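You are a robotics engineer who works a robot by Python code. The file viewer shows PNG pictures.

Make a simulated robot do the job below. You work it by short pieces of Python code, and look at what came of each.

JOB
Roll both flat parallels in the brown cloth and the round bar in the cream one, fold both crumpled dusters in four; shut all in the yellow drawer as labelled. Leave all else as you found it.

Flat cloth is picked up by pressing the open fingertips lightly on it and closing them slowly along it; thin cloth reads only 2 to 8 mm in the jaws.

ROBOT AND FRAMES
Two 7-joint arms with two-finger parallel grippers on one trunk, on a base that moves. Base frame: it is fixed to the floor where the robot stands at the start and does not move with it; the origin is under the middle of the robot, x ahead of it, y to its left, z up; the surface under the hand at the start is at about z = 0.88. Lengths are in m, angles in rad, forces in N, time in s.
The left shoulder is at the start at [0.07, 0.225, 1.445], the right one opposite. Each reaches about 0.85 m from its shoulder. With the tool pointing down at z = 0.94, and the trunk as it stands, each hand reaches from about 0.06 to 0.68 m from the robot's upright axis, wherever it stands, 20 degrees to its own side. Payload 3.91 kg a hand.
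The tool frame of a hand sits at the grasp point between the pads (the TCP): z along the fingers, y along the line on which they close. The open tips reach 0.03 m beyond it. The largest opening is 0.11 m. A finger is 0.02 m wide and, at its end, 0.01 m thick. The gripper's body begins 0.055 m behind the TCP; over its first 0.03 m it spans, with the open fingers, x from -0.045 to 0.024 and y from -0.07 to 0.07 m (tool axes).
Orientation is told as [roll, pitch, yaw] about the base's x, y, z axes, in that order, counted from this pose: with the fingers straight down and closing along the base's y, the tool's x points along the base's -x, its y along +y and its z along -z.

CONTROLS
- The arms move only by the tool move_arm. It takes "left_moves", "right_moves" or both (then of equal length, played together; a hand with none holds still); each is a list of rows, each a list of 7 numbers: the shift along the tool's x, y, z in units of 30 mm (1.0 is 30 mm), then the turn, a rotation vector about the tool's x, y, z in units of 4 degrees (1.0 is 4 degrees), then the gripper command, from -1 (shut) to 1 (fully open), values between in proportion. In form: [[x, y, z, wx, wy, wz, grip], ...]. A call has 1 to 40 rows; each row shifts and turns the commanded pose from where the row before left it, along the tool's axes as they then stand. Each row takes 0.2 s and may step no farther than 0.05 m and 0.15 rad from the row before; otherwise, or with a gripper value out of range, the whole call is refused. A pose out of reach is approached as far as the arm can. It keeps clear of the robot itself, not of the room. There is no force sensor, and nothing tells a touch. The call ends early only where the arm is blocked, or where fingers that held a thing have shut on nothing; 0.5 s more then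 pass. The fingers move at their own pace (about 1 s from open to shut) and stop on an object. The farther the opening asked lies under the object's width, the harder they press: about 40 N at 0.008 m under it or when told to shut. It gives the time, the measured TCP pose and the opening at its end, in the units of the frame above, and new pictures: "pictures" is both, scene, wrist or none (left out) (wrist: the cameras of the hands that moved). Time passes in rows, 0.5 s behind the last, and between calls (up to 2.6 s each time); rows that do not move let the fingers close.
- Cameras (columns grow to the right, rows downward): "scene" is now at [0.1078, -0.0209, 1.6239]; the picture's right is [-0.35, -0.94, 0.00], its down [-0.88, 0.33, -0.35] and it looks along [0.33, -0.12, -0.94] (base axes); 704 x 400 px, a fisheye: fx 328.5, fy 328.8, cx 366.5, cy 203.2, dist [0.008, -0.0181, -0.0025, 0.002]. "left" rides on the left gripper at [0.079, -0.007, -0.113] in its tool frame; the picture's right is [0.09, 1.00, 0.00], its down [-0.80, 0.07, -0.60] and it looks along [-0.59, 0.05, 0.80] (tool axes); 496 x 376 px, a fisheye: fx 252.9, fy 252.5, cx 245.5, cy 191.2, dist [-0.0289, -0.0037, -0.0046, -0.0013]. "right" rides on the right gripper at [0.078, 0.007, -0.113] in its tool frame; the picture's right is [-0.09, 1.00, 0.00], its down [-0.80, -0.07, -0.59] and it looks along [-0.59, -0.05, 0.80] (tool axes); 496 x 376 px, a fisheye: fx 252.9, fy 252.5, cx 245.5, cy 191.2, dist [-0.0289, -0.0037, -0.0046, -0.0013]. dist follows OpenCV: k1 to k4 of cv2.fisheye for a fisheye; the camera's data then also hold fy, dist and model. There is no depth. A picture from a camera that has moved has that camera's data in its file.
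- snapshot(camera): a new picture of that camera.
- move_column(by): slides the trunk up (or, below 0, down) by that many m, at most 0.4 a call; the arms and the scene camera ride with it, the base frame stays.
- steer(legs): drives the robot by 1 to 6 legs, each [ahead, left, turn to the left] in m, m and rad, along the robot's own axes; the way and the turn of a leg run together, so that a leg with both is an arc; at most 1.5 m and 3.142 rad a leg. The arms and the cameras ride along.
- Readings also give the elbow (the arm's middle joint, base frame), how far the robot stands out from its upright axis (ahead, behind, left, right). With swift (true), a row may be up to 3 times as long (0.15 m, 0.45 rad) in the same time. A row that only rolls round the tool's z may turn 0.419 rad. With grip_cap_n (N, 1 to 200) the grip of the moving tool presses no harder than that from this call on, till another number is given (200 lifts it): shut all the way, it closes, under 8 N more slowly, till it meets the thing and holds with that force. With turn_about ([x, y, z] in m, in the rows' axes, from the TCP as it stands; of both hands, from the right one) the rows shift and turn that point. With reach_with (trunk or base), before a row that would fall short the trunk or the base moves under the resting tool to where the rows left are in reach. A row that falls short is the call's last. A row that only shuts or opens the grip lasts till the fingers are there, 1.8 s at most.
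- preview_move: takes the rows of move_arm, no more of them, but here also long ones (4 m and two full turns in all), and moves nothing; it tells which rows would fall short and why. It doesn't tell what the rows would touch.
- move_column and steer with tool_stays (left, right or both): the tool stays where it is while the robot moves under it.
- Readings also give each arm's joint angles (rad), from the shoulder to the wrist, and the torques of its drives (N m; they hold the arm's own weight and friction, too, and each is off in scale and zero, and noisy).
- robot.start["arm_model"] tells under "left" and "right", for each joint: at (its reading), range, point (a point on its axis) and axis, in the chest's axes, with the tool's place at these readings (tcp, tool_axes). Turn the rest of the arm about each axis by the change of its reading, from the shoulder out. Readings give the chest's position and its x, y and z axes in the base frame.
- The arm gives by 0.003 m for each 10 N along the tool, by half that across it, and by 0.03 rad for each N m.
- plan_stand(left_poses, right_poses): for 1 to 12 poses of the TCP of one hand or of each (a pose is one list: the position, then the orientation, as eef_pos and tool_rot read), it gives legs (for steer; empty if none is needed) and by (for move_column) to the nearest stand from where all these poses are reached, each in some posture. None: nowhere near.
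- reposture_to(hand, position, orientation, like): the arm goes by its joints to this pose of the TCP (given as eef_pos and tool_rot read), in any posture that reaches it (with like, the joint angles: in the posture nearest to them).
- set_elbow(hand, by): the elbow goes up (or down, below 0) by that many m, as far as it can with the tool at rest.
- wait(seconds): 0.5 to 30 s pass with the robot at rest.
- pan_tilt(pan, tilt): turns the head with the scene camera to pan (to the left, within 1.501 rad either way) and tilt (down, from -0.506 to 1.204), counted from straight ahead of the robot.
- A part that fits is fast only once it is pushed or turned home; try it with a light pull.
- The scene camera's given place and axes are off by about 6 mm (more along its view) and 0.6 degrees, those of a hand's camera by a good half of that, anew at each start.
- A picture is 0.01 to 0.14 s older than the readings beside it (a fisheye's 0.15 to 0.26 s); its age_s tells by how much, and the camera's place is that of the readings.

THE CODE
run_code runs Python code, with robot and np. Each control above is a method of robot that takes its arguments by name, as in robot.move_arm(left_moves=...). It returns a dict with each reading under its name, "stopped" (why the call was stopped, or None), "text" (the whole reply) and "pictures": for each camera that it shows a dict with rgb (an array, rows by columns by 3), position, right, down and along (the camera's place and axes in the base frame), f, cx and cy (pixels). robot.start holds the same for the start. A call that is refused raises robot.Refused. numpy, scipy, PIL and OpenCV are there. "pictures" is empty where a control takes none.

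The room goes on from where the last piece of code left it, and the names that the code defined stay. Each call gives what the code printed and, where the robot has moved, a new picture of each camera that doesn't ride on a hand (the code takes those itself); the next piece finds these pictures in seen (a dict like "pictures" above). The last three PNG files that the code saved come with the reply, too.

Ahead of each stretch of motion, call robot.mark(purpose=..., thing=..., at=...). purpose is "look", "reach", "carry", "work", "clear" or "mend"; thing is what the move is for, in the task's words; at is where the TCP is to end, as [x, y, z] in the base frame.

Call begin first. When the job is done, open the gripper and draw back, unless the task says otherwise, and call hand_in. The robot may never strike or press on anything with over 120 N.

Request:
begin()

```text
The code runs in /workdir/runs/start0.
t: 0.0
left_eef_pos: [0.4351, 0.0861, 0.9622]
left_tool_rot: [0.0, 0.002, 0.002]
left_width: 0.11
left_joint angles: [0.024, -0.005, -0.375, 1.623, 0.04, -1.646, 0.337]
left_joint torques: [9.35, -3.98, -0.89, 7.9, 0.0, 0.03, 0.05]
left_elbow: [0.096, 0.216, 1.146]
right_eef_pos: [0.3598, -0.2603, 0.9739]
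right_tool_rot: [-0.002, 0.0, 0.002]
right_width: 0.11
right_joint angles: [-0.302, -0.045, 0.131, 1.965, -0.059, -1.658, -0.082]
right_joint torques: [3.89, 1.03, -0.31, 10.32, 0.06, -0.02, -0.1]
right_elbow: [-0.0, -0.214, 1.153]
trunk travel left (down, up): [-0.94, 0.0]
robot x, y, heading: [0.0029, 0.0019, 0.005]
stands out: [0.48, 0.26, 0.28, 0.33]
chest position: [0.0035, -0.0007, 1.4448]
chest axes: [[1.0, 0.0, -0.0024], [0.0, 1.0, 0.0005], [0.0024, -0.0005, 1.0]]
head pan, tilt: [-0.358, 1.206]
at 0 s; pictures: scene
```

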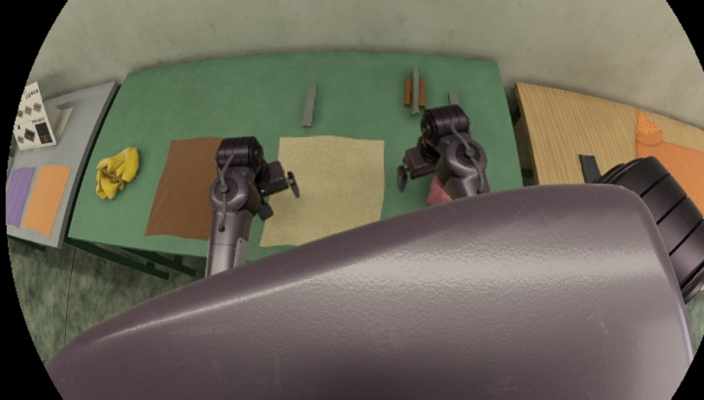

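```python
import numpy as np, cv2
from PIL import Image
print(robot.start.keys())
for k,v in robot.start.items():
    if k not in ('pictures','text'): print(k, v)
print({k:(v if k!='rgb' else v.shape) for k,v in robot.start['pictures']['scene'].items()})
def save(p,name,scale=2,crop=None):
    im=p['rgb'] if isinstance(p,dict) else p
    if crop is not None: im=im[crop[1]:crop[3],crop[0]:crop[2]]
    im=cv2.resize(im,None,fx=scale,fy=scale,interpolation=cv2.INTER_CUBIC)
    Image.fromarray(im).save(name)
s0=robot.snapshot(camera='scene')['pictures']['scene']
l0=robot.snapshot(camera='left')['pictures']['left']
r0=robot.snapshot(camera='right')['pictures']['right']
save(s0,'s.png');save(l0,'l.png');save(r0,'r.png')
print({k:(v if k!='rgb' else v.shape) for k,v in l0.items()})
```

```text
dict_keys(['stopped', 'text', 't', 'left_eef_pos', 'left_tool_rot', 'left_width', 'left_joint angles', 'left_joint torques', 'left_elbow', 'right_eef_pos', 'right_tool_rot', 'right_width', 'right_joint angles', 'right_joint torques', 'right_elbow', 'trunk travel left (down, up)', 'robot x, y, heading', 'stands out', 'chest position', 'chest axes', 'head pan, tilt', 'pictures', 'arm_model'])
stopped None
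t 0.0
left_eef_pos [0.4351, 0.0861, 0.9622]
left_tool_rot [0.0, 0.002, 0.002]
left_width 0.11
left_joint angles [0.024, -0.005, -0.375, 1.623, 0.04, -1.646, 0.337]
left_joint torques [9.35, -3.98, -0.89, 7.9, 0.0, 0.03, 0.05]
left_elbow [0.096, 0.216, 1.146]
right_eef_pos [0.3598, -0.2603, 0.9739]
right_tool_rot [-0.002, 0.0, 0.002]
right_width 0.11
right_joint angles [-0.302, -0.045, 0.131, 1.965, -0.059, -1.658, -0.082]
right_joint torques [3.89, 1.03, -0.31, 10.32, 0.06, -0.02, -0.1]
right_elbow [-0.0, -0.214, 1.153]
trunk travel left (down, up) [-0.94, 0.0]
robot x, y, heading [0.0029, 0.0019, 0.005]
stands out [0.48, 0.26, 0.28, 0.33]
chest position [0.0035, -0.0007, 1.4448]
chest axes [[1.0, 0.0, -0.0024], [0.0, 1.0, 0.0005], [0.0024, -0.0005, 1.0]]
head pan, tilt [-0.358, 1.206]
arm_model {'left': {'at': [0.02478, -0.00593, -0.37507, 1.62263, 0.03944, -1.64672, 0.33755], 'range': [[-1.15192, 2.96706], [-0.40143, 2.56563], [-2.56563, 2.56563], [0.03491, 2.51327], [-1.46608, 1.46608], [-2.00713, 2.00713], [-3.00197, 3.00197]], 'point': [[0.0665, 0.1557, 0.0003], [0.0665, 0.2257, 0.0002], [0.069, 0.2251, -0.0897], [0.0933, 0.2164, -0.2991], [0.3591, 0.1118, -0.2964], [0.4297, 0.0871, -0.2904], [0.4299, 0.0871, -0.3454]], 'axis': [[0.0, -1.0, 0.0005], [0.9996, 0.0, 0.0272], [-0.0272, 0.0064, 0.9996], [-0.3663, -0.9305, -0.004], [-0.0753, 0.0254, 0.9968], [-0.3294, -0.9442, -0.0009], [-0.0038, 0.0004, 1.0]], 'slides': [False, False, False, False, False, False, False], 'tcp': [0.4304, 0.0871, -0.4804], 'tool_axes': [[-1.0, -0.0019, -0.0038], [-0.0019, 1.0, -0.0004], [0.0038, -0.0004, -1.0]]}, 'right': {'at': [-0.30212, -0.0452, 0.13142, 1.96542, -0.05899, -1.65789, -0.08151], 'range': [[-1.15192, 2.96706], [-0.40143, 2.56563], [-2.56563, 2.56563], [0.03491, 2.51327], [-1.46608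, 1.46608], [-2.00713, 2.00713], [-3.00197, 3.00197]], 'point': [[0.0665, -0.1543, 0.0004], [0.0665, -0.2243, 0.0005], [0.04, -0.2203, -0.0854], [-0.0031, -0.2135, -0.2918], [0.2798, -0.253, -0.2856], [0.3543, -0.259, -0.2788], [0.3545, -0.2591, -0.3338]], 'axis': [[0.0, -1.0, 0.0005], [-0.9554, 0.0001, 0.2953], [-0.295, 0.0448, -0.9545], [-0.1384, -0.9904, -0.0037], [0.0913, -0.009, -0.9958], [-0.08, -0.9968, 0.0017], [0.0046, -0.0021, -1.0]], 'slides': [False, False, False, False, False, False, False], 'tcp': [0.3551, -0.2594, -0.4688], 'tool_axes': [[-1.0, -0.0014, -0.0046], [-0.0014, 1.0, -0.0021], [0.0046, -0.0021, -1.0]]}}
{'position': array([ 0.1078, -0.0209,  1.6239]), 'right': array([-3.494e-01, -9.370e-01,  4.000e-04]), 'down': array([-0.8764,  0.3267, -0.3539]), 'along': array([ 0.3314, -0.124 , -0.9353]), 'f': 328.5, 'cx': 366.5, 'cy': 203.2, 'fy': 328.8, 'dist': array([ 0.008 , -0.0181, -0.0025,  0.002 ]), 'model': 'fisheye', 'age_s': 0.222, 'rgb': (400, 704, 3)}
{'position': array([0.3561, 0.0787, 1.0751]), 'right': array([-0.0891,  0.9961,  0.0031]), 'down': array([0.8027, 0.07  , 0.5924]), 'along': array([ 0.5897,  0.0553, -0.8057]), 'f': 252.9, 'cx': 245.5, 'cy': 191.2, 'fy': 252.5, 'dist': array([-0.0289, -0.0037, -0.0046, -0.0013]), 'model': 'fisheye', 'age_s': 0.232, 'rgb': (376, 496, 3)}
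at 0 s; pictures: s.png, l.png, r.png
```

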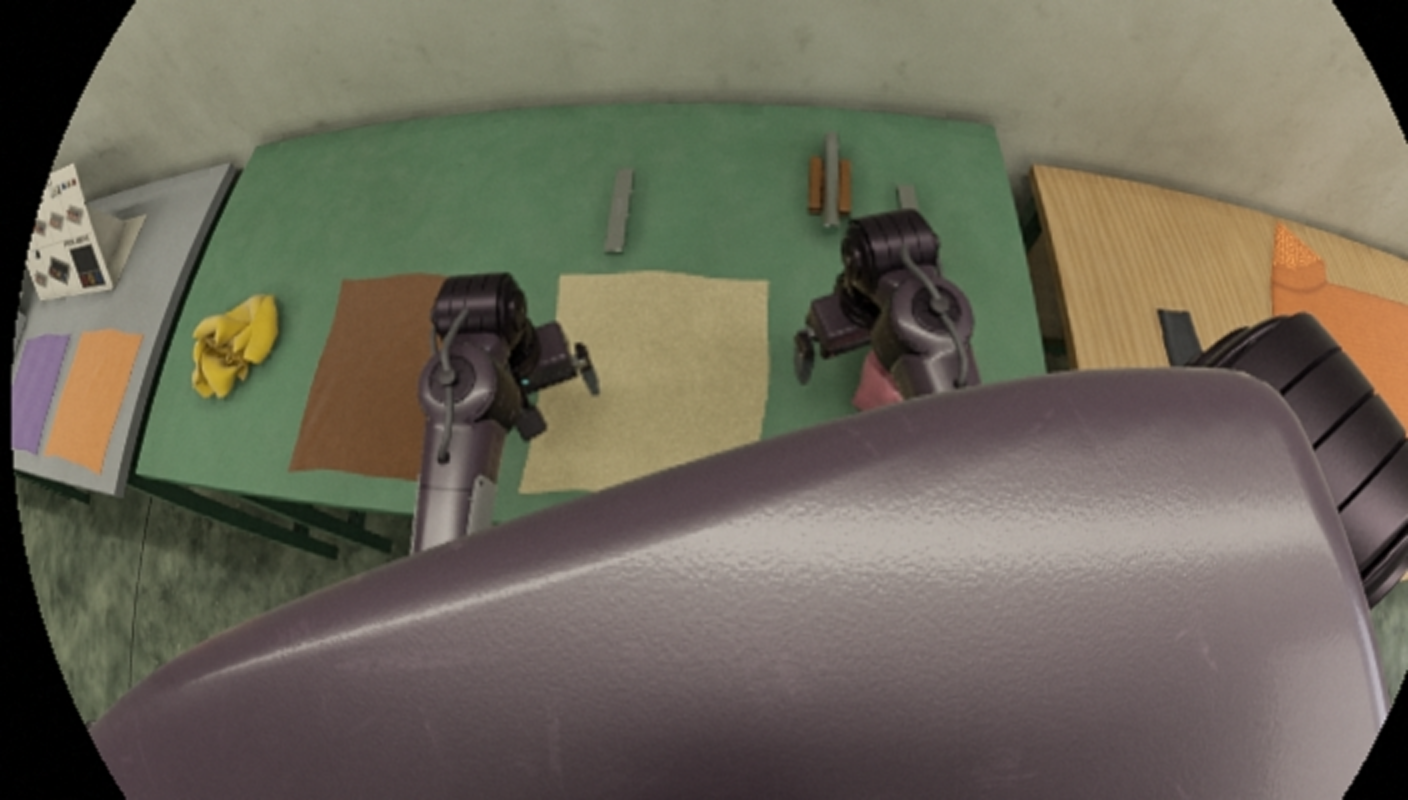

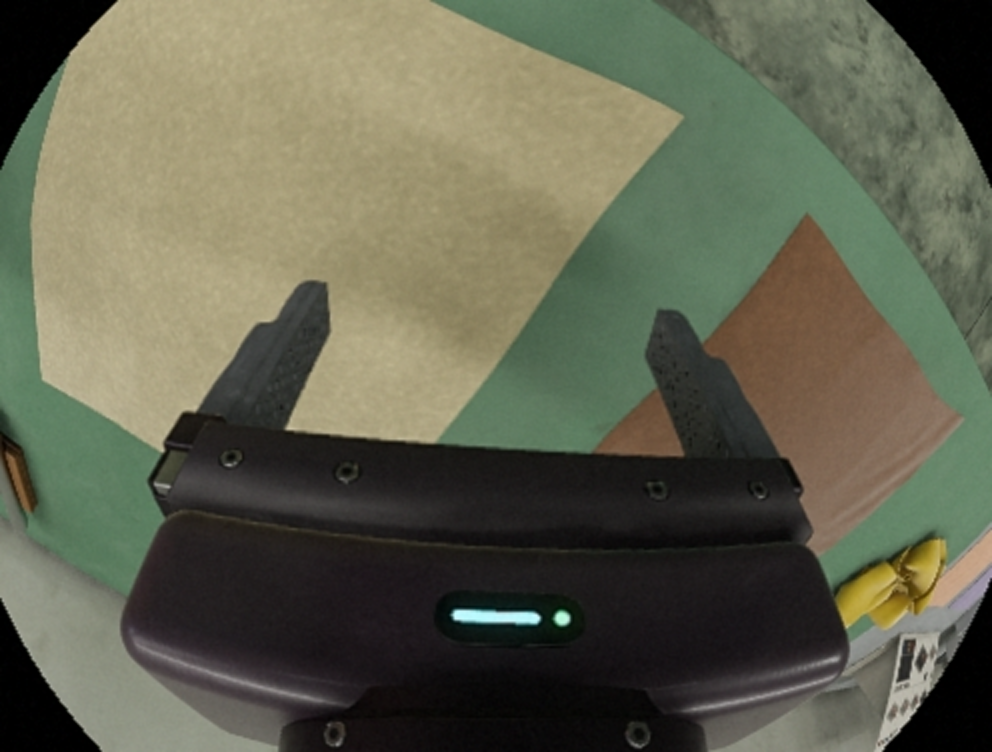

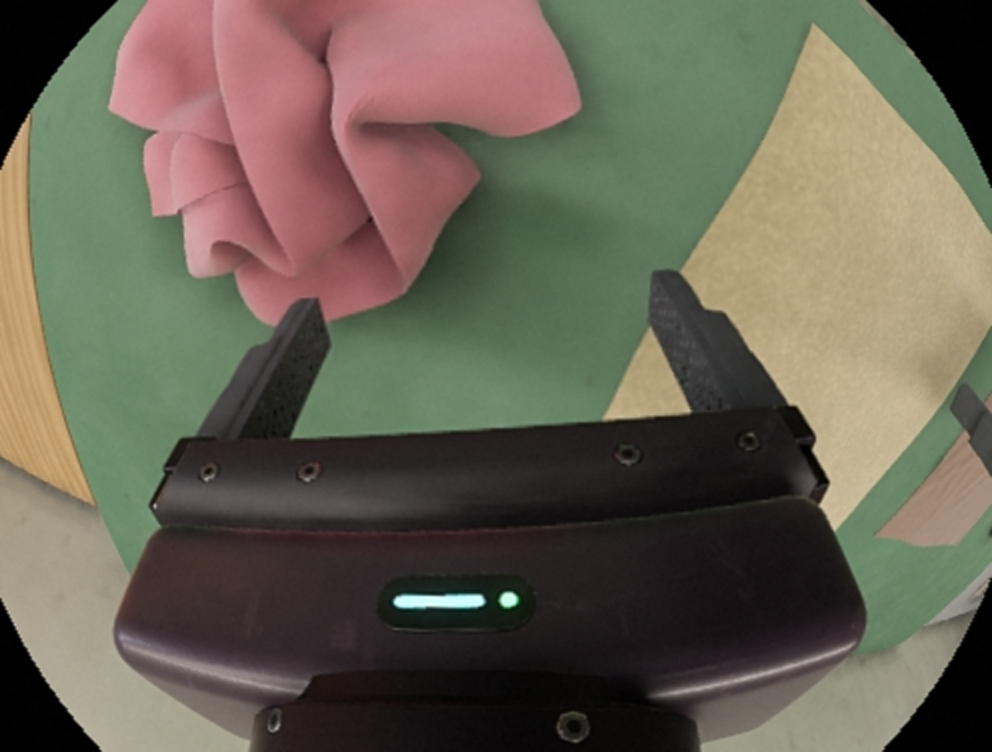

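```python
from scipy.spatial.transform import Rotation as Rot
def cam_R(p): return np.array([p['right'],p['down'],p['along']]).T
def ray(p,u,v):
    K=np.array([[p['f'],0,p['cx']],[0,p['fy'],p['cy']],[0,0,1.]])
    x=(np.atleast_1d(u)-p['cx'])/p['f']; y=(np.atleast_1d(v)-p['cy'])/p['fy']
    td=np.hypot(x,y); th=td.copy(); k=p['dist']
    for _ in range(20):
        f=th*(1+k[0]*th**2+k[1]*th**4+k[2]*th**6+k[3]*th**8)-td
        df=1+3*k[0]*th**2+5*k[1]*th**4+7*k[2]*th**6+9*k[3]*th**8
        th=th-f/df
    s=np.where(td>1e-9,np.sin(th)/np.maximum(td,1e-9),1)
    d=np.stack([x*s,y*s,np.cos(th)],-1)@cam_R(p).T
    return d[0] if np.isscalar(u) else d
def px2z(p,u,v,z=0.88):
    d=ray(p,u,v); o=np.array(p['position'])
    t=(z-o[2])/d[...,2]
    return o+d*np.asarray(t)[...,None]
def proj(p,P):
    P=np.asarray(P,float); c=(P-np.array(p['position']))@cam_R(p)
    r=np.hypot(c[...,0],c[...,1]); th=np.arctan2(r,c[...,2]); k=p['dist']
    td=th*(1+k[0]*th**2+k[1]*th**4+k[2]*th**6+k[3]*th**8)
    s=td/np.maximum(r,1e-9)
    uv=np.stack([p['cx']+p['f']*c[...,0]*s,p['cy']+p['fy']*c[...,1]*s],-1)
    uv[th>1.3]=-1e4
    return uv
def tri(obs):
    A=np.zeros((3,3));b=np.zeros(3)
    for p,u,v in obs:
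        d=ray(p,u,v);M=np.eye(3)-np.outer(d,d);A+=M;b+=M@np.array(p['position'])
    X=np.linalg.solve(A,b)
    return X,[np.round(proj(p,X[None])[0]-[u,v],1) for p,u,v in obs]
def rectview(p,dirv,up=(0,0,1),fov=40,size=(900,700)):
    a=np.array(dirv,float);a/=np.linalg.norm(a); r=np.cross(a,up);r/=np.linalg.norm(r);d=np.cross(a,r)
    f=size[0]/2/np.tan(np.radians(fov/2))
    U,V=np.meshgrid(np.arange(size[0])-size[0]/2,np.arange(size[1])-size[1]/2)
    P=np.array(p['position'])+a+U[...,None]/f*r+V[...,None]/f*d
    uv=proj(p,P).astype(np.float32)
    return cv2.remap(p['rgb'],uv[...,0],uv[...,1],cv2.INTER_CUBIC)
def top0(p,x0,x1,y0,y1,z=0.88,res=1000,grid=0.1):
    H=int((x1-x0)*res);W=int((y1-y0)*res)
    Y,X=np.meshgrid(y1-np.arange(W)/res,x1-np.arange(H)/res)
    uv=proj(p,np.stack([X,Y,np.full_like(X,z)],-1)).astype(np.float32)
    im=cv2.remap(p['rgb'],uv[...,0],uv[...,1],cv2.INTER_CUBIC)
    for x in np.arange(np.ceil(x0/grid)*grid,x1,grid):
        r=int((x1-x)*res); cv2.line(im,(0,r),(W,r),(255,255,255),1); cv2.putText(im,'%.2f'%x,(2,r-2),0,0.4,(255,255,0),1)
    for y in np.arange(np.ceil(y0/grid)*grid,y1,grid):
        c=int((y1-y)*res); cv2.line(im,(c,0),(c,H),(255,255,255),1); cv2.putText(im,'%.2f'%y,(c+2,12),0,0.4,(255,255,0),1)
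    return im
Image.fromarray(top0(s0,-0.1,1.1,-1.0,1.0,res=700)).save('t.png')
robot.mark(purpose='look',thing='the yellow drawer and its label',at=[0.4351, 0.0861, 0.9622])
r=robot.pan_tilt(pan=0.95,tilt=0.75); s1=r['pictures']['scene']; save(s1,'s1.png')
print(r['text'])
```

```text
t: 1.9
left_eef_pos: [0.4352, 0.0861, 0.9625]
left_tool_rot: [0.002, 0.002, 0.002]
left_width: 0.11
left_joint angles: [0.026, -0.007, -0.375, 1.621, 0.04, -1.649, 0.339]
left_joint torques: [9.35, -4.01, -0.89, 8.03, 0.01, 0.02, 0.05]
left_elbow: [0.096, 0.216, 1.146]
right_eef_pos: [0.36, -0.2604, 0.9742]
right_tool_rot: [0.0, 0.002, 0.002]
right_width: 0.11
right_joint angles: [-0.3, -0.045, 0.133, 1.965, -0.059, -1.66, -0.082]
right_joint torques: [4.09, 1.23, -0.13, 10.65, 0.05, 0.04, -0.12]
right_elbow: [-0.0, -0.214, 1.153]
trunk travel left (down, up): [-0.94, 0.0]
robot x, y, heading: [0.0029, 0.0019, 0.005]
stands out: [0.48, 0.26, 0.28, 0.33]
chest position: [0.0035, -0.0006, 1.4448]
chest axes: [[1.0, 0.0, -0.0024], [0.0, 1.0, 0.0004], [0.0024, -0.0004, 1.0]]
head pan, tilt: [0.948, 0.752]
at 2 s; pictures: scene, t.png, s1.png
```

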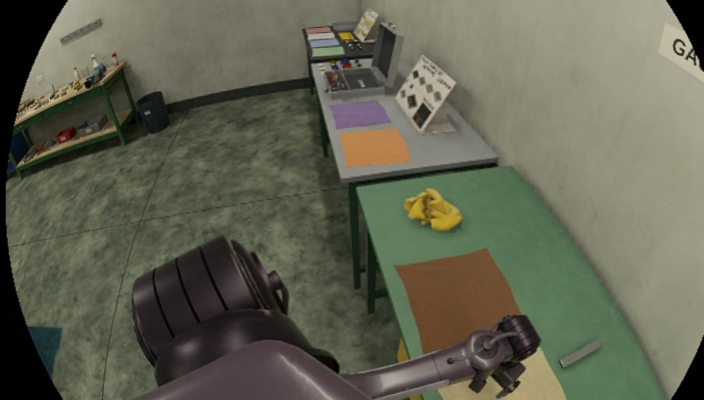

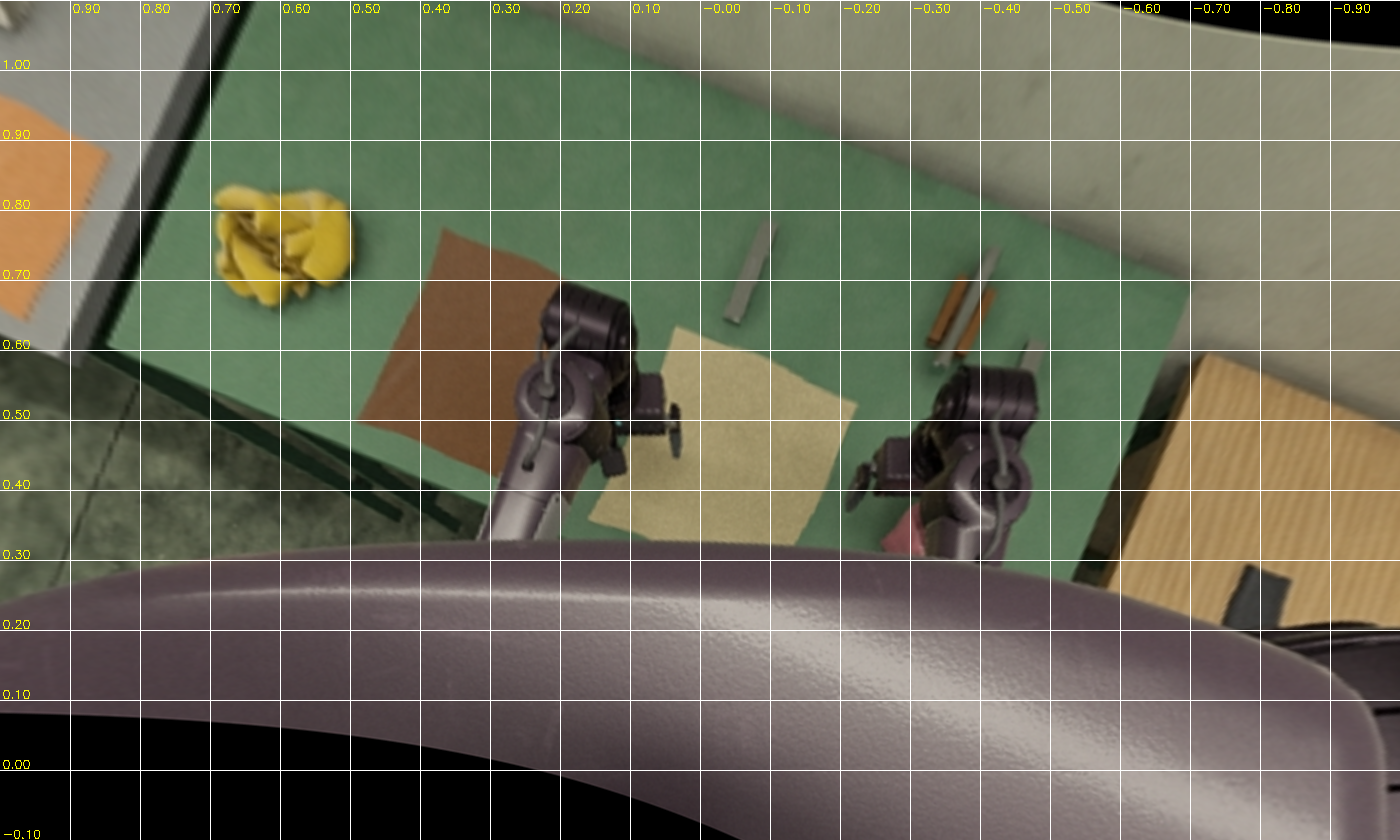

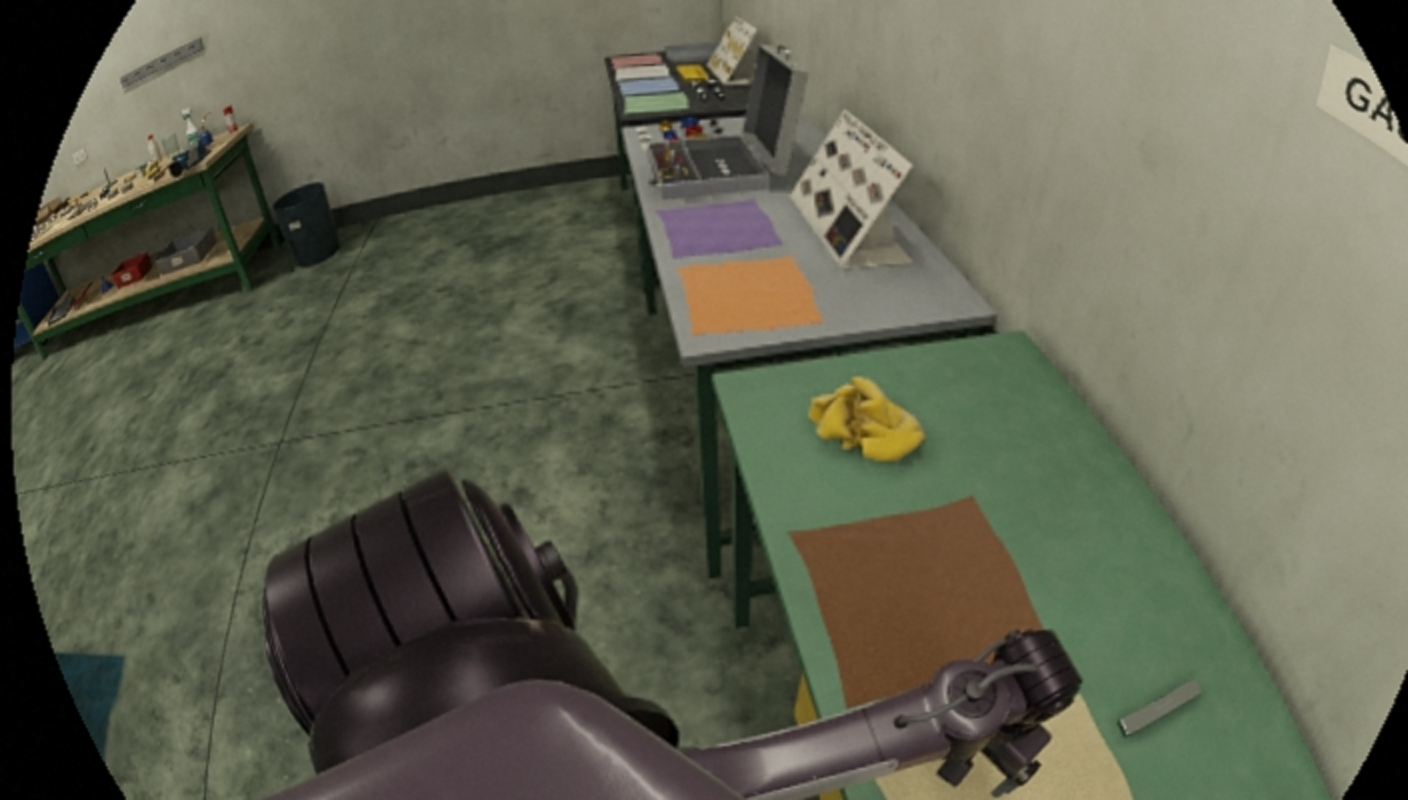

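```python
r=robot.pan_tilt(pan=-0.37,tilt=0.55); s2=r['pictures']['scene']; save(s2,'s2.png')
print({k:(v if k!='rgb' else v.shape) for k,v in s2.items()})
```

```text
{'position': array([ 0.1424, -0.0352,  1.6757]), 'right': array([-3.625e-01, -9.320e-01,  4.000e-04]), 'down': array([-0.4893,  0.1899, -0.8512]), 'along': array([ 0.7932, -0.3088, -0.5248]), 'f': 328.5, 'cx': 366.5, 'cy': 203.2, 'fy': 328.8, 'dist': array([ 0.008 , -0.0181, -0.0025,  0.002 ]), 'model': 'fisheye', 'age_s': 0.236, 'rgb': (400, 704, 3)}
at 4 s; pictures: scene, s2.png
```

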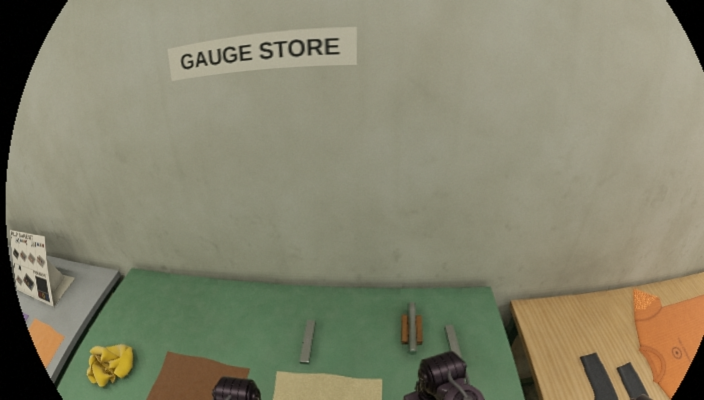

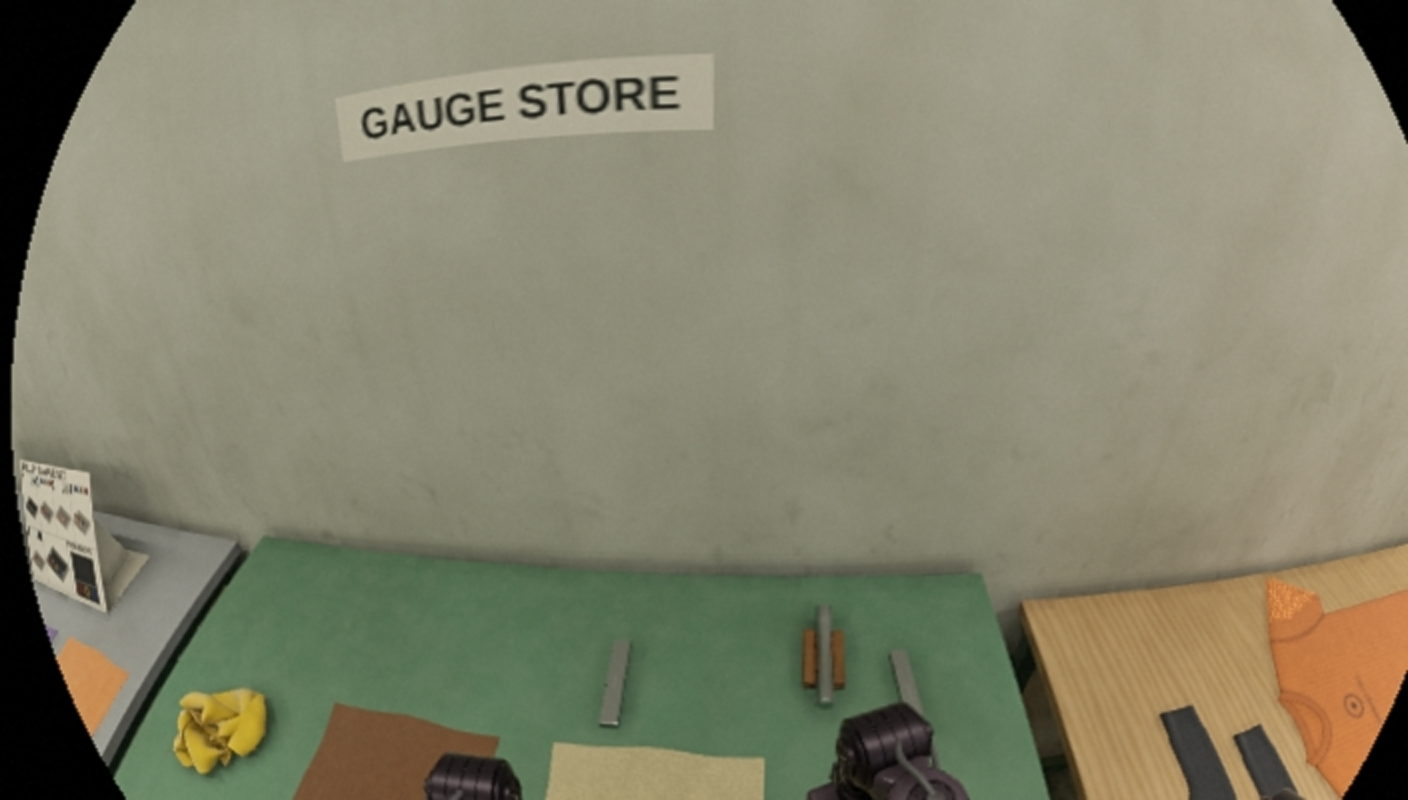

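```python
for nm,p,pts in [('s0',s0,[(257,147),(993,126),(135,474),(410,513),(1046,368)]),('s1',s1,[(713,376),(1023,333),(820,720)]),('s2',s2,[(266,538),(980,574),(1046,798)])]:
    for u,v in pts: print(nm,(u,v),np.round(px2z(p,(u+.5)/2-.5,(v+.5)/2-.5),3))
for nm,obs in dict(nearL=[(s0,67.5,237),(s1,356.5,188)],farL=[(s0,128.5,73.5),(s1,511.5,166.5),(s2,133,269)],cream_nl=[(s0,260,246),(l0,342,58),(r0,0,0)][:2],brown_nl=[(s0,145,234.5),(l0,481.5,208.5),(s1,394.5,266.5)]).items():
    print(nm,tri(obs))
save(s2,'a.png',5,(280,290,500,400)); save(s0,'b.png',5,(280,50,500,160))
```

```text
s0 (257, 147) [1.221 0.576 0.88 ]
s0 (993, 126) [ 0.69  -0.702  0.88 ]
s0 (135, 474) [0.606 0.848 0.88 ]
s0 (410, 513) [0.38  0.308 0.88 ]
s0 (1046, 368) [ 0.277 -0.533  0.88 ]
s1 (713, 376) [0.605 0.834 0.88 ]
s1 (1023, 333) [1.222 0.571 0.88 ]
s1 (820, 720) [0.349 0.233 0.88 ]
s2 (266, 538) [1.216 0.568 0.88 ]
s2 (980, 574) [ 0.683 -0.7    0.88 ]
s2 (1046, 798) [ 0.287 -0.531  0.88 ]
nearL (array([0.54184481, 0.73659826, 0.97592909]), [array([-0.3, -0.3]), array([-0.1,  0.4])])
farL (array([1.13846169, 0.5294965 , 0.93558017]), [array([ 0.2, -0.7]), array([0.4, 0.7]), array([-1.1,  0.3])])
cream_nl (array([0.3641423 , 0.16291531, 0.86129514]), [array([-0.1,  0. ]), array([-0.2, -0.1])])
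brown_nl (array([0.49996687, 0.48378012, 0.87749647]), [array([ 1.1, -0.4]), array([ 0.7, -1.1]), array([-0.2, -1.1])])
at 4 s; pictures: a.png, b.png
```

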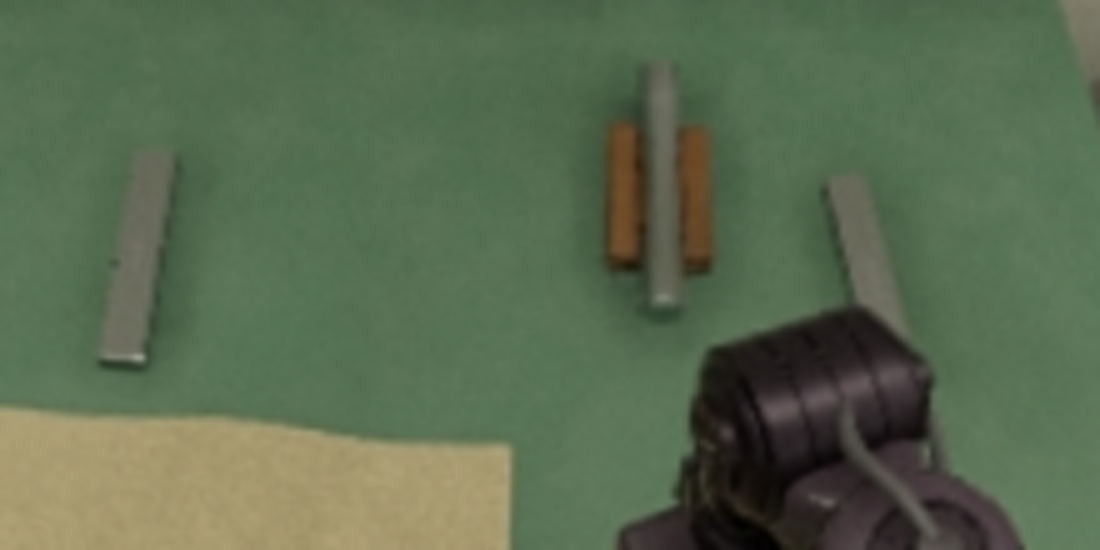

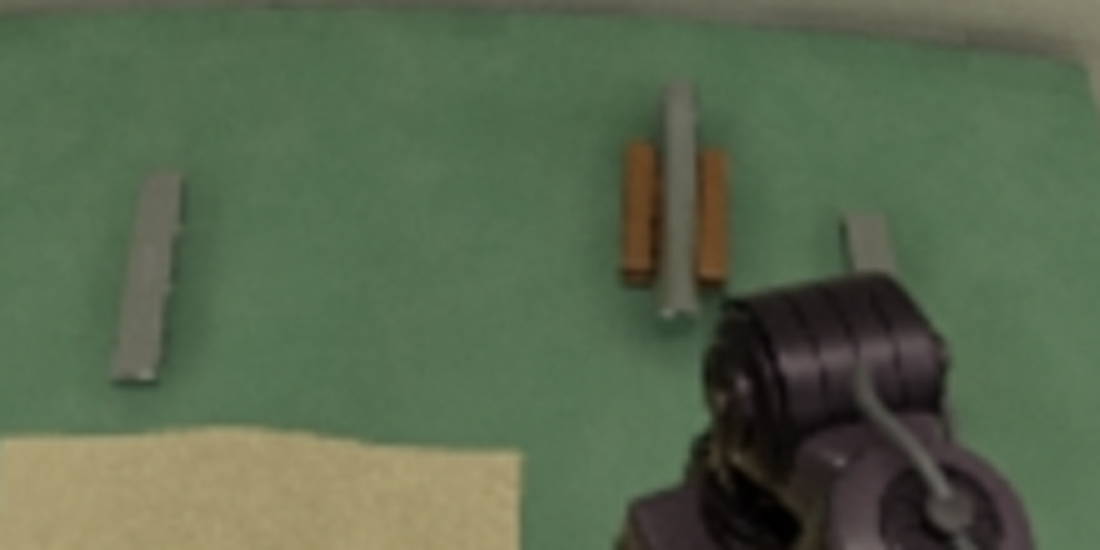

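```python
from scipy.spatial.transform import Slerp
TH=-0.397
RT=Rot.from_euler('z',TH).as_matrix()   # table axes in base
def T2B(p): return np.asarray(p,float)@RT.T
def B2T(p): return np.asarray(p,float)@RT
R0=np.diag([-1.,1,-1])
def ori(yaw=0,pitch=0,roll=0):
    "tool orientation in table frame (degrees), extrinsic x,y,z"
    return Rot.from_euler('xyz',[roll,pitch,yaw],degrees=True).as_matrix()@R0
ST={}
def upd(r):
    ST.update({k:v for k,v in r.items() if k not in('pictures','text')}); return r
upd(r)
def meas(h):
    return B2T(ST[h+'_eef_pos']), RT.T@Rot.from_euler('xyz',ST[h+'_tool_rot']).as_matrix()@R0
GR={'left':1.0,'right':1.0}
def g_of(w): return float(np.clip(w/0.11*2-1,-1,1))
def rpy(R): return np.round(Rot.from_matrix(R@R0).as_euler('xyz',degrees=True),1)
def show():
    for h in('left','right'):
        p,R=meas(h); print(h,np.round(p,4),'rpy',rpy(R),'w',ST[h+'_width'],'q',ST[h+'_joint angles'],'elb',np.round(B2T(ST[h+'_elbow']),2))
    x,y,a=ST['robot x, y, heading']; print('t',ST['t'],'robot',np.round(B2T([x,y,0])[:2],3),round(a-TH,3),'chest z',ST['chest position'][2],'stopped',ST['stopped'])
def toT(p):
    q=dict(p)
    for k in('position','right','down','along'): q[k]=B2T(p[k])
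    return q
def snap(c): return toT(robot.snapshot(camera=c)['pictures'][c])
def rows_from(p,R,poses):
    rows=[]
    for p2,R2,g in poses:
        d=R.T@(p2-p)/0.03; w=Rot.from_matrix(R.T@R2).as_rotvec()/np.radians(4)
        rows.append([*map(float,d),*map(float,w),float(g)]); p,R=p2,R2
    return rows
def mark(purpose,thing,at): robot.mark(purpose=purpose,thing=thing,at=[float(x) for x in T2B(at)])
def leg_to(X,Y,H=0):
    x,y,a=ST['robot x, y, heading']; t=T2B([X,Y,0])[:2]-[x,y]; da=H+TH-a
    c,s=np.cos(a),np.sin(a); d=np.array([c*t[0]+s*t[1],-s*t[0]+c*t[1]])
    if abs(da)>1e-4:
        V=np.array([[np.sin(da),-(1-np.cos(da))],[1-np.cos(da),np.sin(da)]])/da; d=np.linalg.solve(V,d)
    return [float(d[0]),float(d[1]),float(da)]
s0T,s1T,s2T,l0T,r0T=map(toT,(s0,s1,s2,l0,r0))
show()
mark('look','the yellow drawer',meas('left')[0]+[0,0,0.06])
up=[[0,0,-1,0,0,0,1]]*2
upd(robot.move_arm(left_moves=up,right_moves=up)); show()
lg=leg_to(-0.42,0.25); print(lg)
upd(robot.steer(legs=[lg])); show()
r=upd(robot.pan_tilt(pan=0,tilt=0.85)); s3=toT(r['pictures']['scene']); save(s3,'s.png')
print(ST['stands out'])
```

```text
left [0.368  0.2475 0.9625] rpy [ 0.1  0.1 22.9] w 0.11 q [0.026, -0.007, -0.375, 1.623, 0.04, -1.649, 0.339] elb [0.01 0.24 1.15]
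right [ 0.4326 -0.101   0.9742] rpy [ 0.   0.1 22.9] w 0.11 q [-0.3, -0.045, 0.133, 1.965, -0.059, -1.66, -0.082] elb [ 0.08 -0.2   1.15]
t 3.8 robot [0.002 0.003] 0.402 chest z 1.4448 stopped None
left [0.368  0.2473 0.9925] rpy [ 0.1  0.1 22.9] w 0.11 q [0.023, -0.047, -0.293, 1.695, -0.236, -1.735, 0.529] elb [0.01 0.23 1.15]
right [ 0.4315 -0.1011  0.9797] rpy [ 0.   0.1 22.9] w 0.11 q [-0.304, -0.047, 0.133, 1.984, -0.059, -1.676, -0.082] elb [ 0.08 -0.2   1.15]
t 5.6 robot [0.002 0.003] 0.402 chest z 1.4444 stopped None
[-0.36656976218217857, 0.3285993288103597, -0.402]
left [0.0097 0.3359 0.9921] rpy [0.1 0.1 0.2] w 0.11 q [0.023, -0.045, -0.293, 1.695, -0.236, -1.735, 0.529] elb [-0.33  0.45  1.15]
right [-0.0657 -0.0106  0.9798] rpy [0.  0.1 0.1] w 0.11 q [-0.304, -0.047, 0.133, 1.983, -0.059, -1.676, -0.082] elb [-0.42  0.04  1.15]
t 9.1 robot [-0.423  0.253] 0.003 chest z 1.4445 stopped None
[0.49, 0.26, 0.28, 0.33]
at 10 s; pictures: scene, s.png
```

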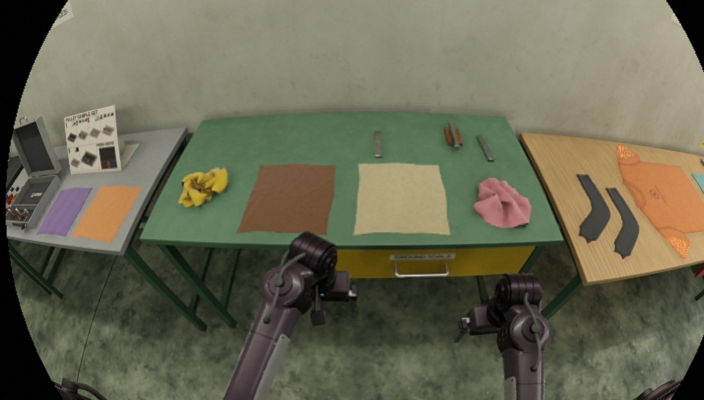

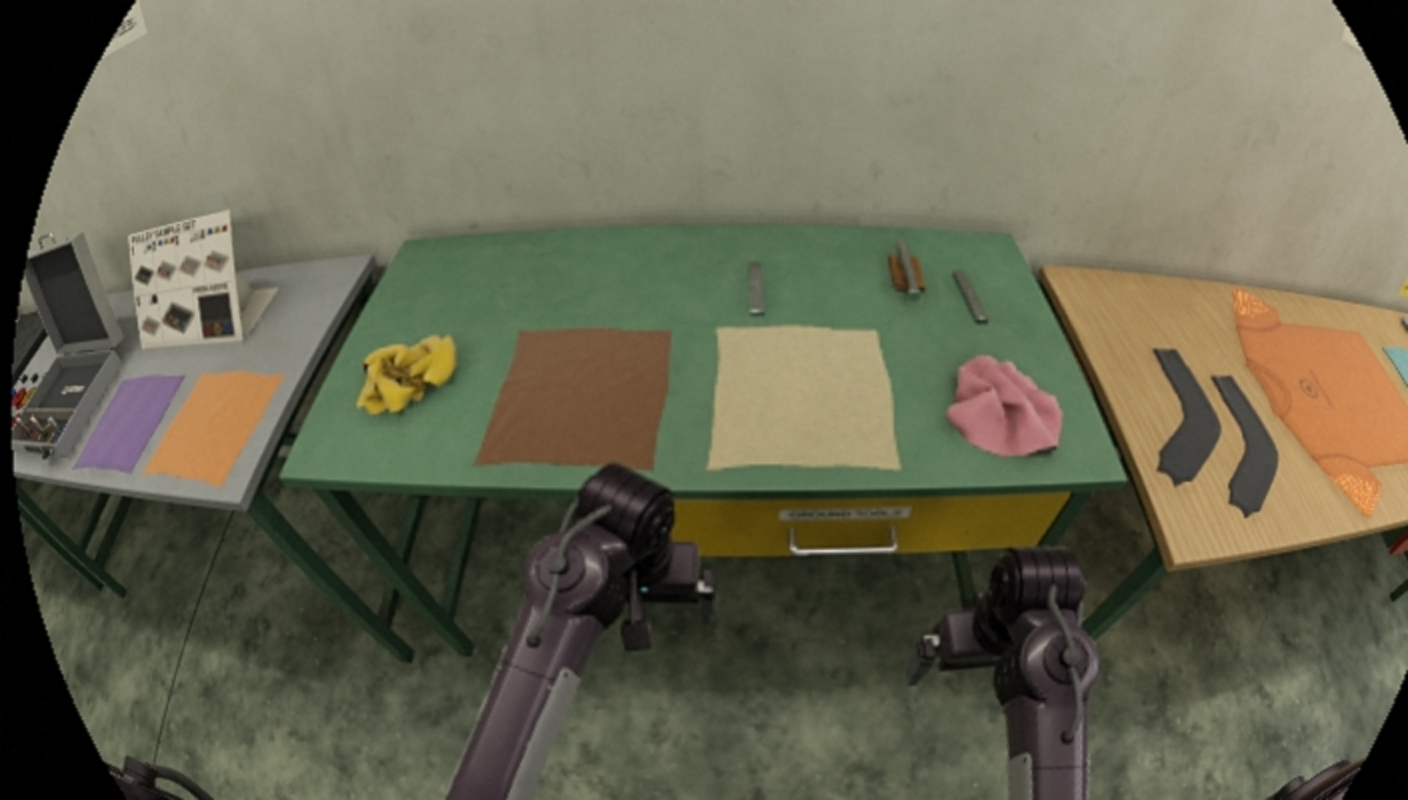

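```python
def top(p,x0=0.15,x1=0.95,y0=-0.45,y1=1.08,z=0.88,res=900,grid=0.1,name='t.png'):
    im=top0(p,x0,x1,y0,y1,z,res,grid)
    if name: Image.fromarray(im).save(name)
    return im
top(s3)
save(s3,'a.png',6,(320,230,560,300))
print(robot.preview_move(right_moves=up)['text'])
```

```text
right hand would fall short: row 1, 2 (row 1: the arm would meet the robot's body; short by 0.028 m and 0.0 rad; another posture of the arm reaches the last pose; with reach_with the robot looks for a place from which the rows are in reach)
at 10 s; pictures: scene, t.png, a.png
```

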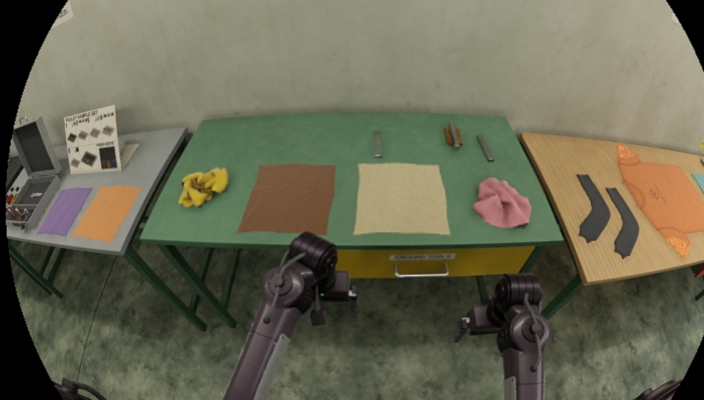

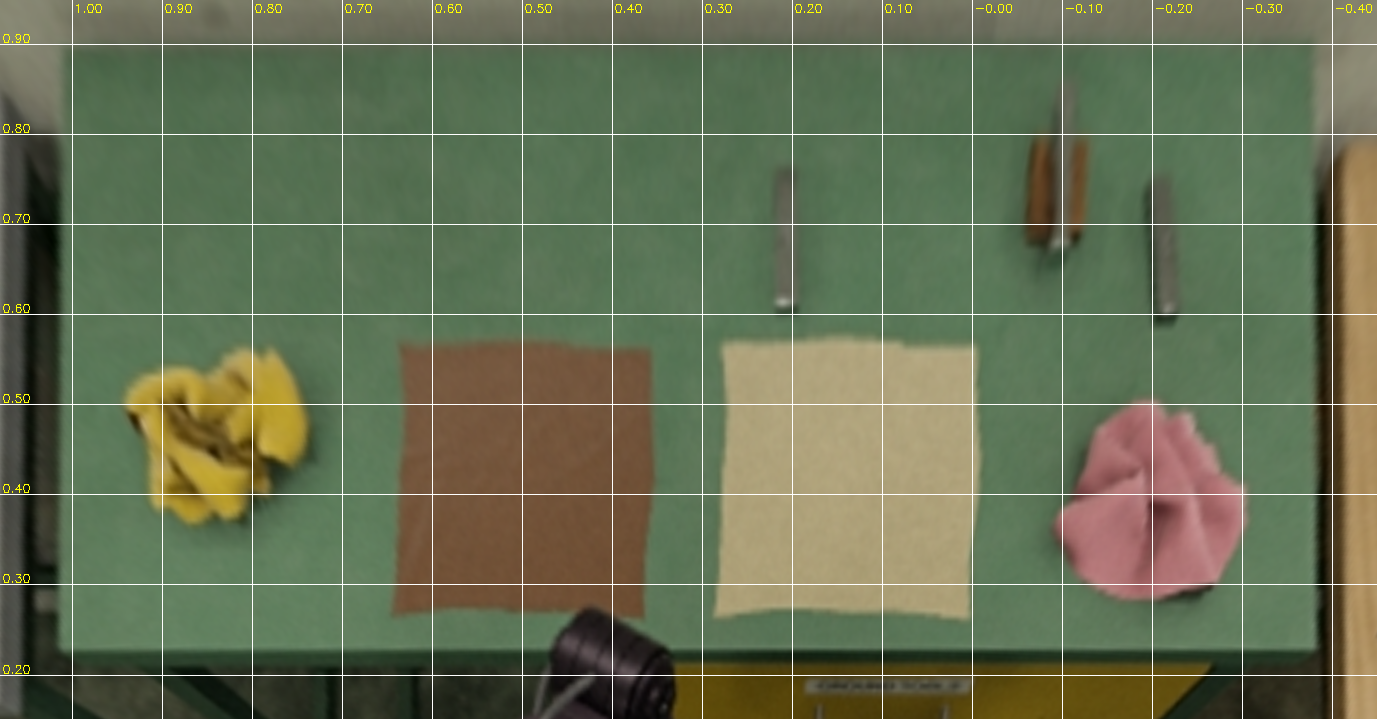

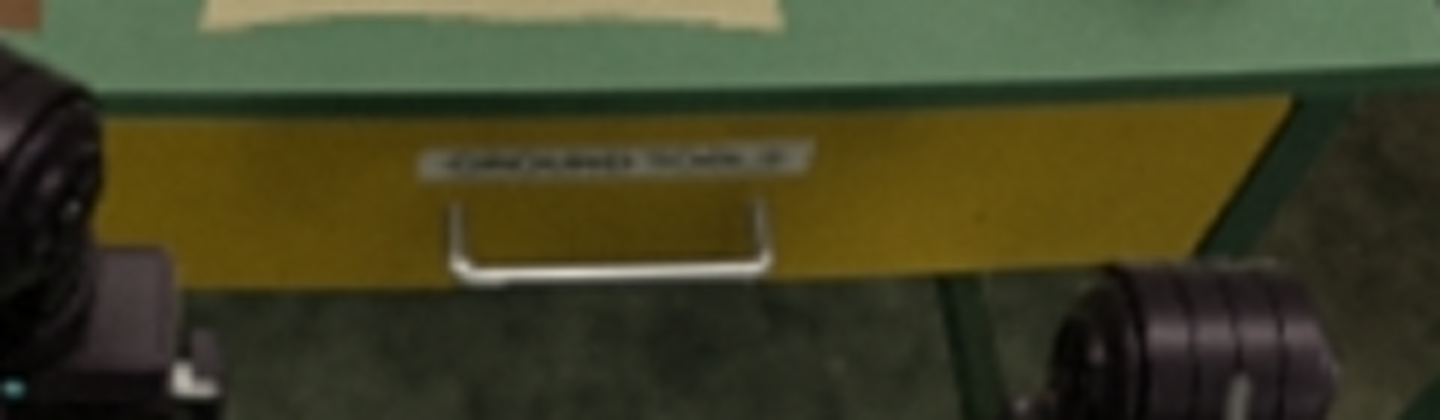

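```python
from scipy.interpolate import PchipInterpolator
from scipy.optimize import least_squares
AM=robot.start['arm_model']
def fk(h,q,chest=None):
    m=AM[h]; Rm=np.eye(3); t=np.zeros(3); pts=[];axs=[]
    for i in range(7):
        a=Rm@np.array(m['axis'][i]); a/=np.linalg.norm(a); c=Rm@np.array(m['point'][i])+t
        pts.append(c);axs.append(a)
        Q=Rot.from_rotvec(a*(q[i]-m['at'][i])).as_matrix(); Rm=Q@Rm; t=Q@(t-c)+c
    p=Rm@np.array(m['tcp'])+t; R=Rm@np.array(m['tool_axes']).T
    if chest is None: chest=(RT.T@np.array(ST['chest axes']).T, B2T(ST['chest position']))
    C,o=chest
    return C@p+o, C@R, np.array(pts)@C.T+o, np.array(axs)@C.T
def jac(h,q):
    p,R,pts,axs=fk(h,q); return np.vstack([np.cross(axs,p-pts).T,axs.T])
for h in('left','right'): print(np.round(fk(h,ST[h+'_joint angles'])[0],4),meas(h)[0])
CMD={h:meas(h) for h in('left','right')}
def resync(hs=('left','right')):
    for h in hs: CMD[h]=meas(h)
def K(p=None,R=None,w=None,n=None): return dict(p=None if p is None else np.array(p,float),R=R,w=w,n=n)
def plan(L=None,R=None,v=0.2,om=0.6,start=None):
    hs={h:k for h,k in(('left',L),('right',R)) if k}
    nseg=len(next(iter(hs.values()))); P={};O={};G={}
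    for h,ks in hs.items():
        p,Q=(start or CMD)[h]; g=GR[h]; P[h]=[p];O[h]=[Q];G[h]=[g]
        for k in ks:
            p=p if k['p'] is None else k['p']; Q=Q if k['R'] is None else k['R']; g=g if k['w'] is None else g_of(k['w'])
            P[h].append(p);O[h].append(Q);G[h].append(g)
    ns=[];angs={h:[0] for h in hs}
    for i in range(nseg):
        n=1;fix=0
        for h in hs:
            a=Rot.from_matrix(O[h][i].T@O[h][i+1]).magnitude(); angs[h].append(angs[h][-1]+a+1e-7)
            n=max(n,int(np.ceil(np.linalg.norm(P[h][i+1]-P[h][i])/(v*0.2)-1e-6)),int(np.ceil(a/(om*0.2)-1e-6)))
            fix=max(fix,hs[h][i]['n'] or 0)
        ns.append(fix or n)
    for it in range(60):
        t=np.r_[0,np.cumsum(ns)]; tt=np.arange(1,t[-1]+1); out={};bad=set()
        for h in hs:
            pp=PchipInterpolator(t,np.array(P[h]))(tt); aa=np.clip(PchipInterpolator(t,angs[h])(tt),0,angs[h][-1])
            oo=Slerp(angs[h],Rot.from_matrix(np.array(O[h])))(aa).as_matrix(); gg=np.interp(tt,t,G[h])
            out[h]=list(zip(pp,oo,gg))
            rows=np.array(rows_from(P[h][0],O[h][0],out[h]))
            for j in np.where((np.linalg.norm(rows[:,:3],axis=1)*0.03>0.0495)|(np.linalg.norm(rows[:,3:6],axis=1)*np.radians(4)>0.148))[0]:
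                bad.add(int(np.searchsorted(t,j+1)-1))
        if not bad: break
        for b in bad: ns[b]+=1
    return out
def prev(pl):
    kw={h+'_moves':rows_from(*CMD[h],pl[h])[:40] for h in pl}
    return robot.preview_move(**kw)['text']
PIC={}
def run(pl,check=True,pictures='none',quiet=False,**kw):
    n=len(next(iter(pl.values())))
    for a in range(0,n,40):
        part={h:pl[h][a:a+40] for h in pl}
        if check:
            tx=prev(part)
            if 'fall short' in tx and 'no row' not in tx.lower(): print('NOT RUN:',tx); return None
        r=upd(robot.move_arm(**{h+'_moves':rows_from(*CMD[h],part[h]) for h in pl},pictures=pictures,**kw))
        extra=[l for l in r['text'].split('\n') if not any(l.startswith(k) for k in ST if k!='stopped')]
        if extra: print('MSG',extra)
        for h in pl:
            CMD[h]=part[h][-1][:2]; GR[h]=part[h][-1][2]
            e=meas(h)[0]-CMD[h][0]
            if not quiet: print(h,'err mm',np.round(e*1000,1),'rot',round(np.degrees(Rot.from_matrix(meas(h)[1].T@CMD[h][1]).magnitude()),2),'w',ST[h+'_width'],'tq',ST[h+'_joint torques'])
            if np.linalg.norm(e)>0.012 or r['stopped']:
                print('OFF',r['stopped']); resync(pl.keys()); return None
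    for c,p in r['pictures'].items(): PIC[c]=toT(p)
    return r
def go(L=None,R=None,v=0.2,om=0.6,**kw): return run(plan(L,R,v,om),**kw)
def drive(X,Y,H=0,**kw):
    r=upd(robot.steer(legs=[leg_to(X,Y,H)],**kw)); resync(); print('stopped',r['stopped']); return r
def column(z,**kw):
    r=upd(robot.move_column(by=float(z-ST['chest position'][2]),**kw)); resync(); return r
a=top(s2T,0.55,0.9,-0.3,0.3,z=0.89,res=2000,grid=0.05,name=None); b=top(s3,0.55,0.9,-0.3,0.3,z=0.89,res=2000,grid=0.05,name=None)
Image.fromarray(a).save('a.png');Image.fromarray(b).save('b.png')
pl=plan([K([0.13,0.46,1.06],ori(0,-10))],[K([0.13,0.02,1.06],ori(0,-10))]); print(len(pl['left']),prev(pl)); print(ori(0,-10)[:,2])
```

```text
[0.0077 0.3365 0.9934] [0.00997445 0.33544593 0.9922    ]
[-0.068  -0.011   0.9808] [-0.06545287 -0.01095999  0.9797    ]
6 right hand would fall short: row 1, 2, 3, 4, 5, 6 (row 1: the arm would meet the robot's body; short by 0.025 m and 0.017 rad; another posture of the arm reaches the last pose; with reach_with the robot looks for a place from which the rows are in reach)
[ 0.17364818  0.         -0.98480775]
at 10 s; pictures: scene, a.png, b.png
```

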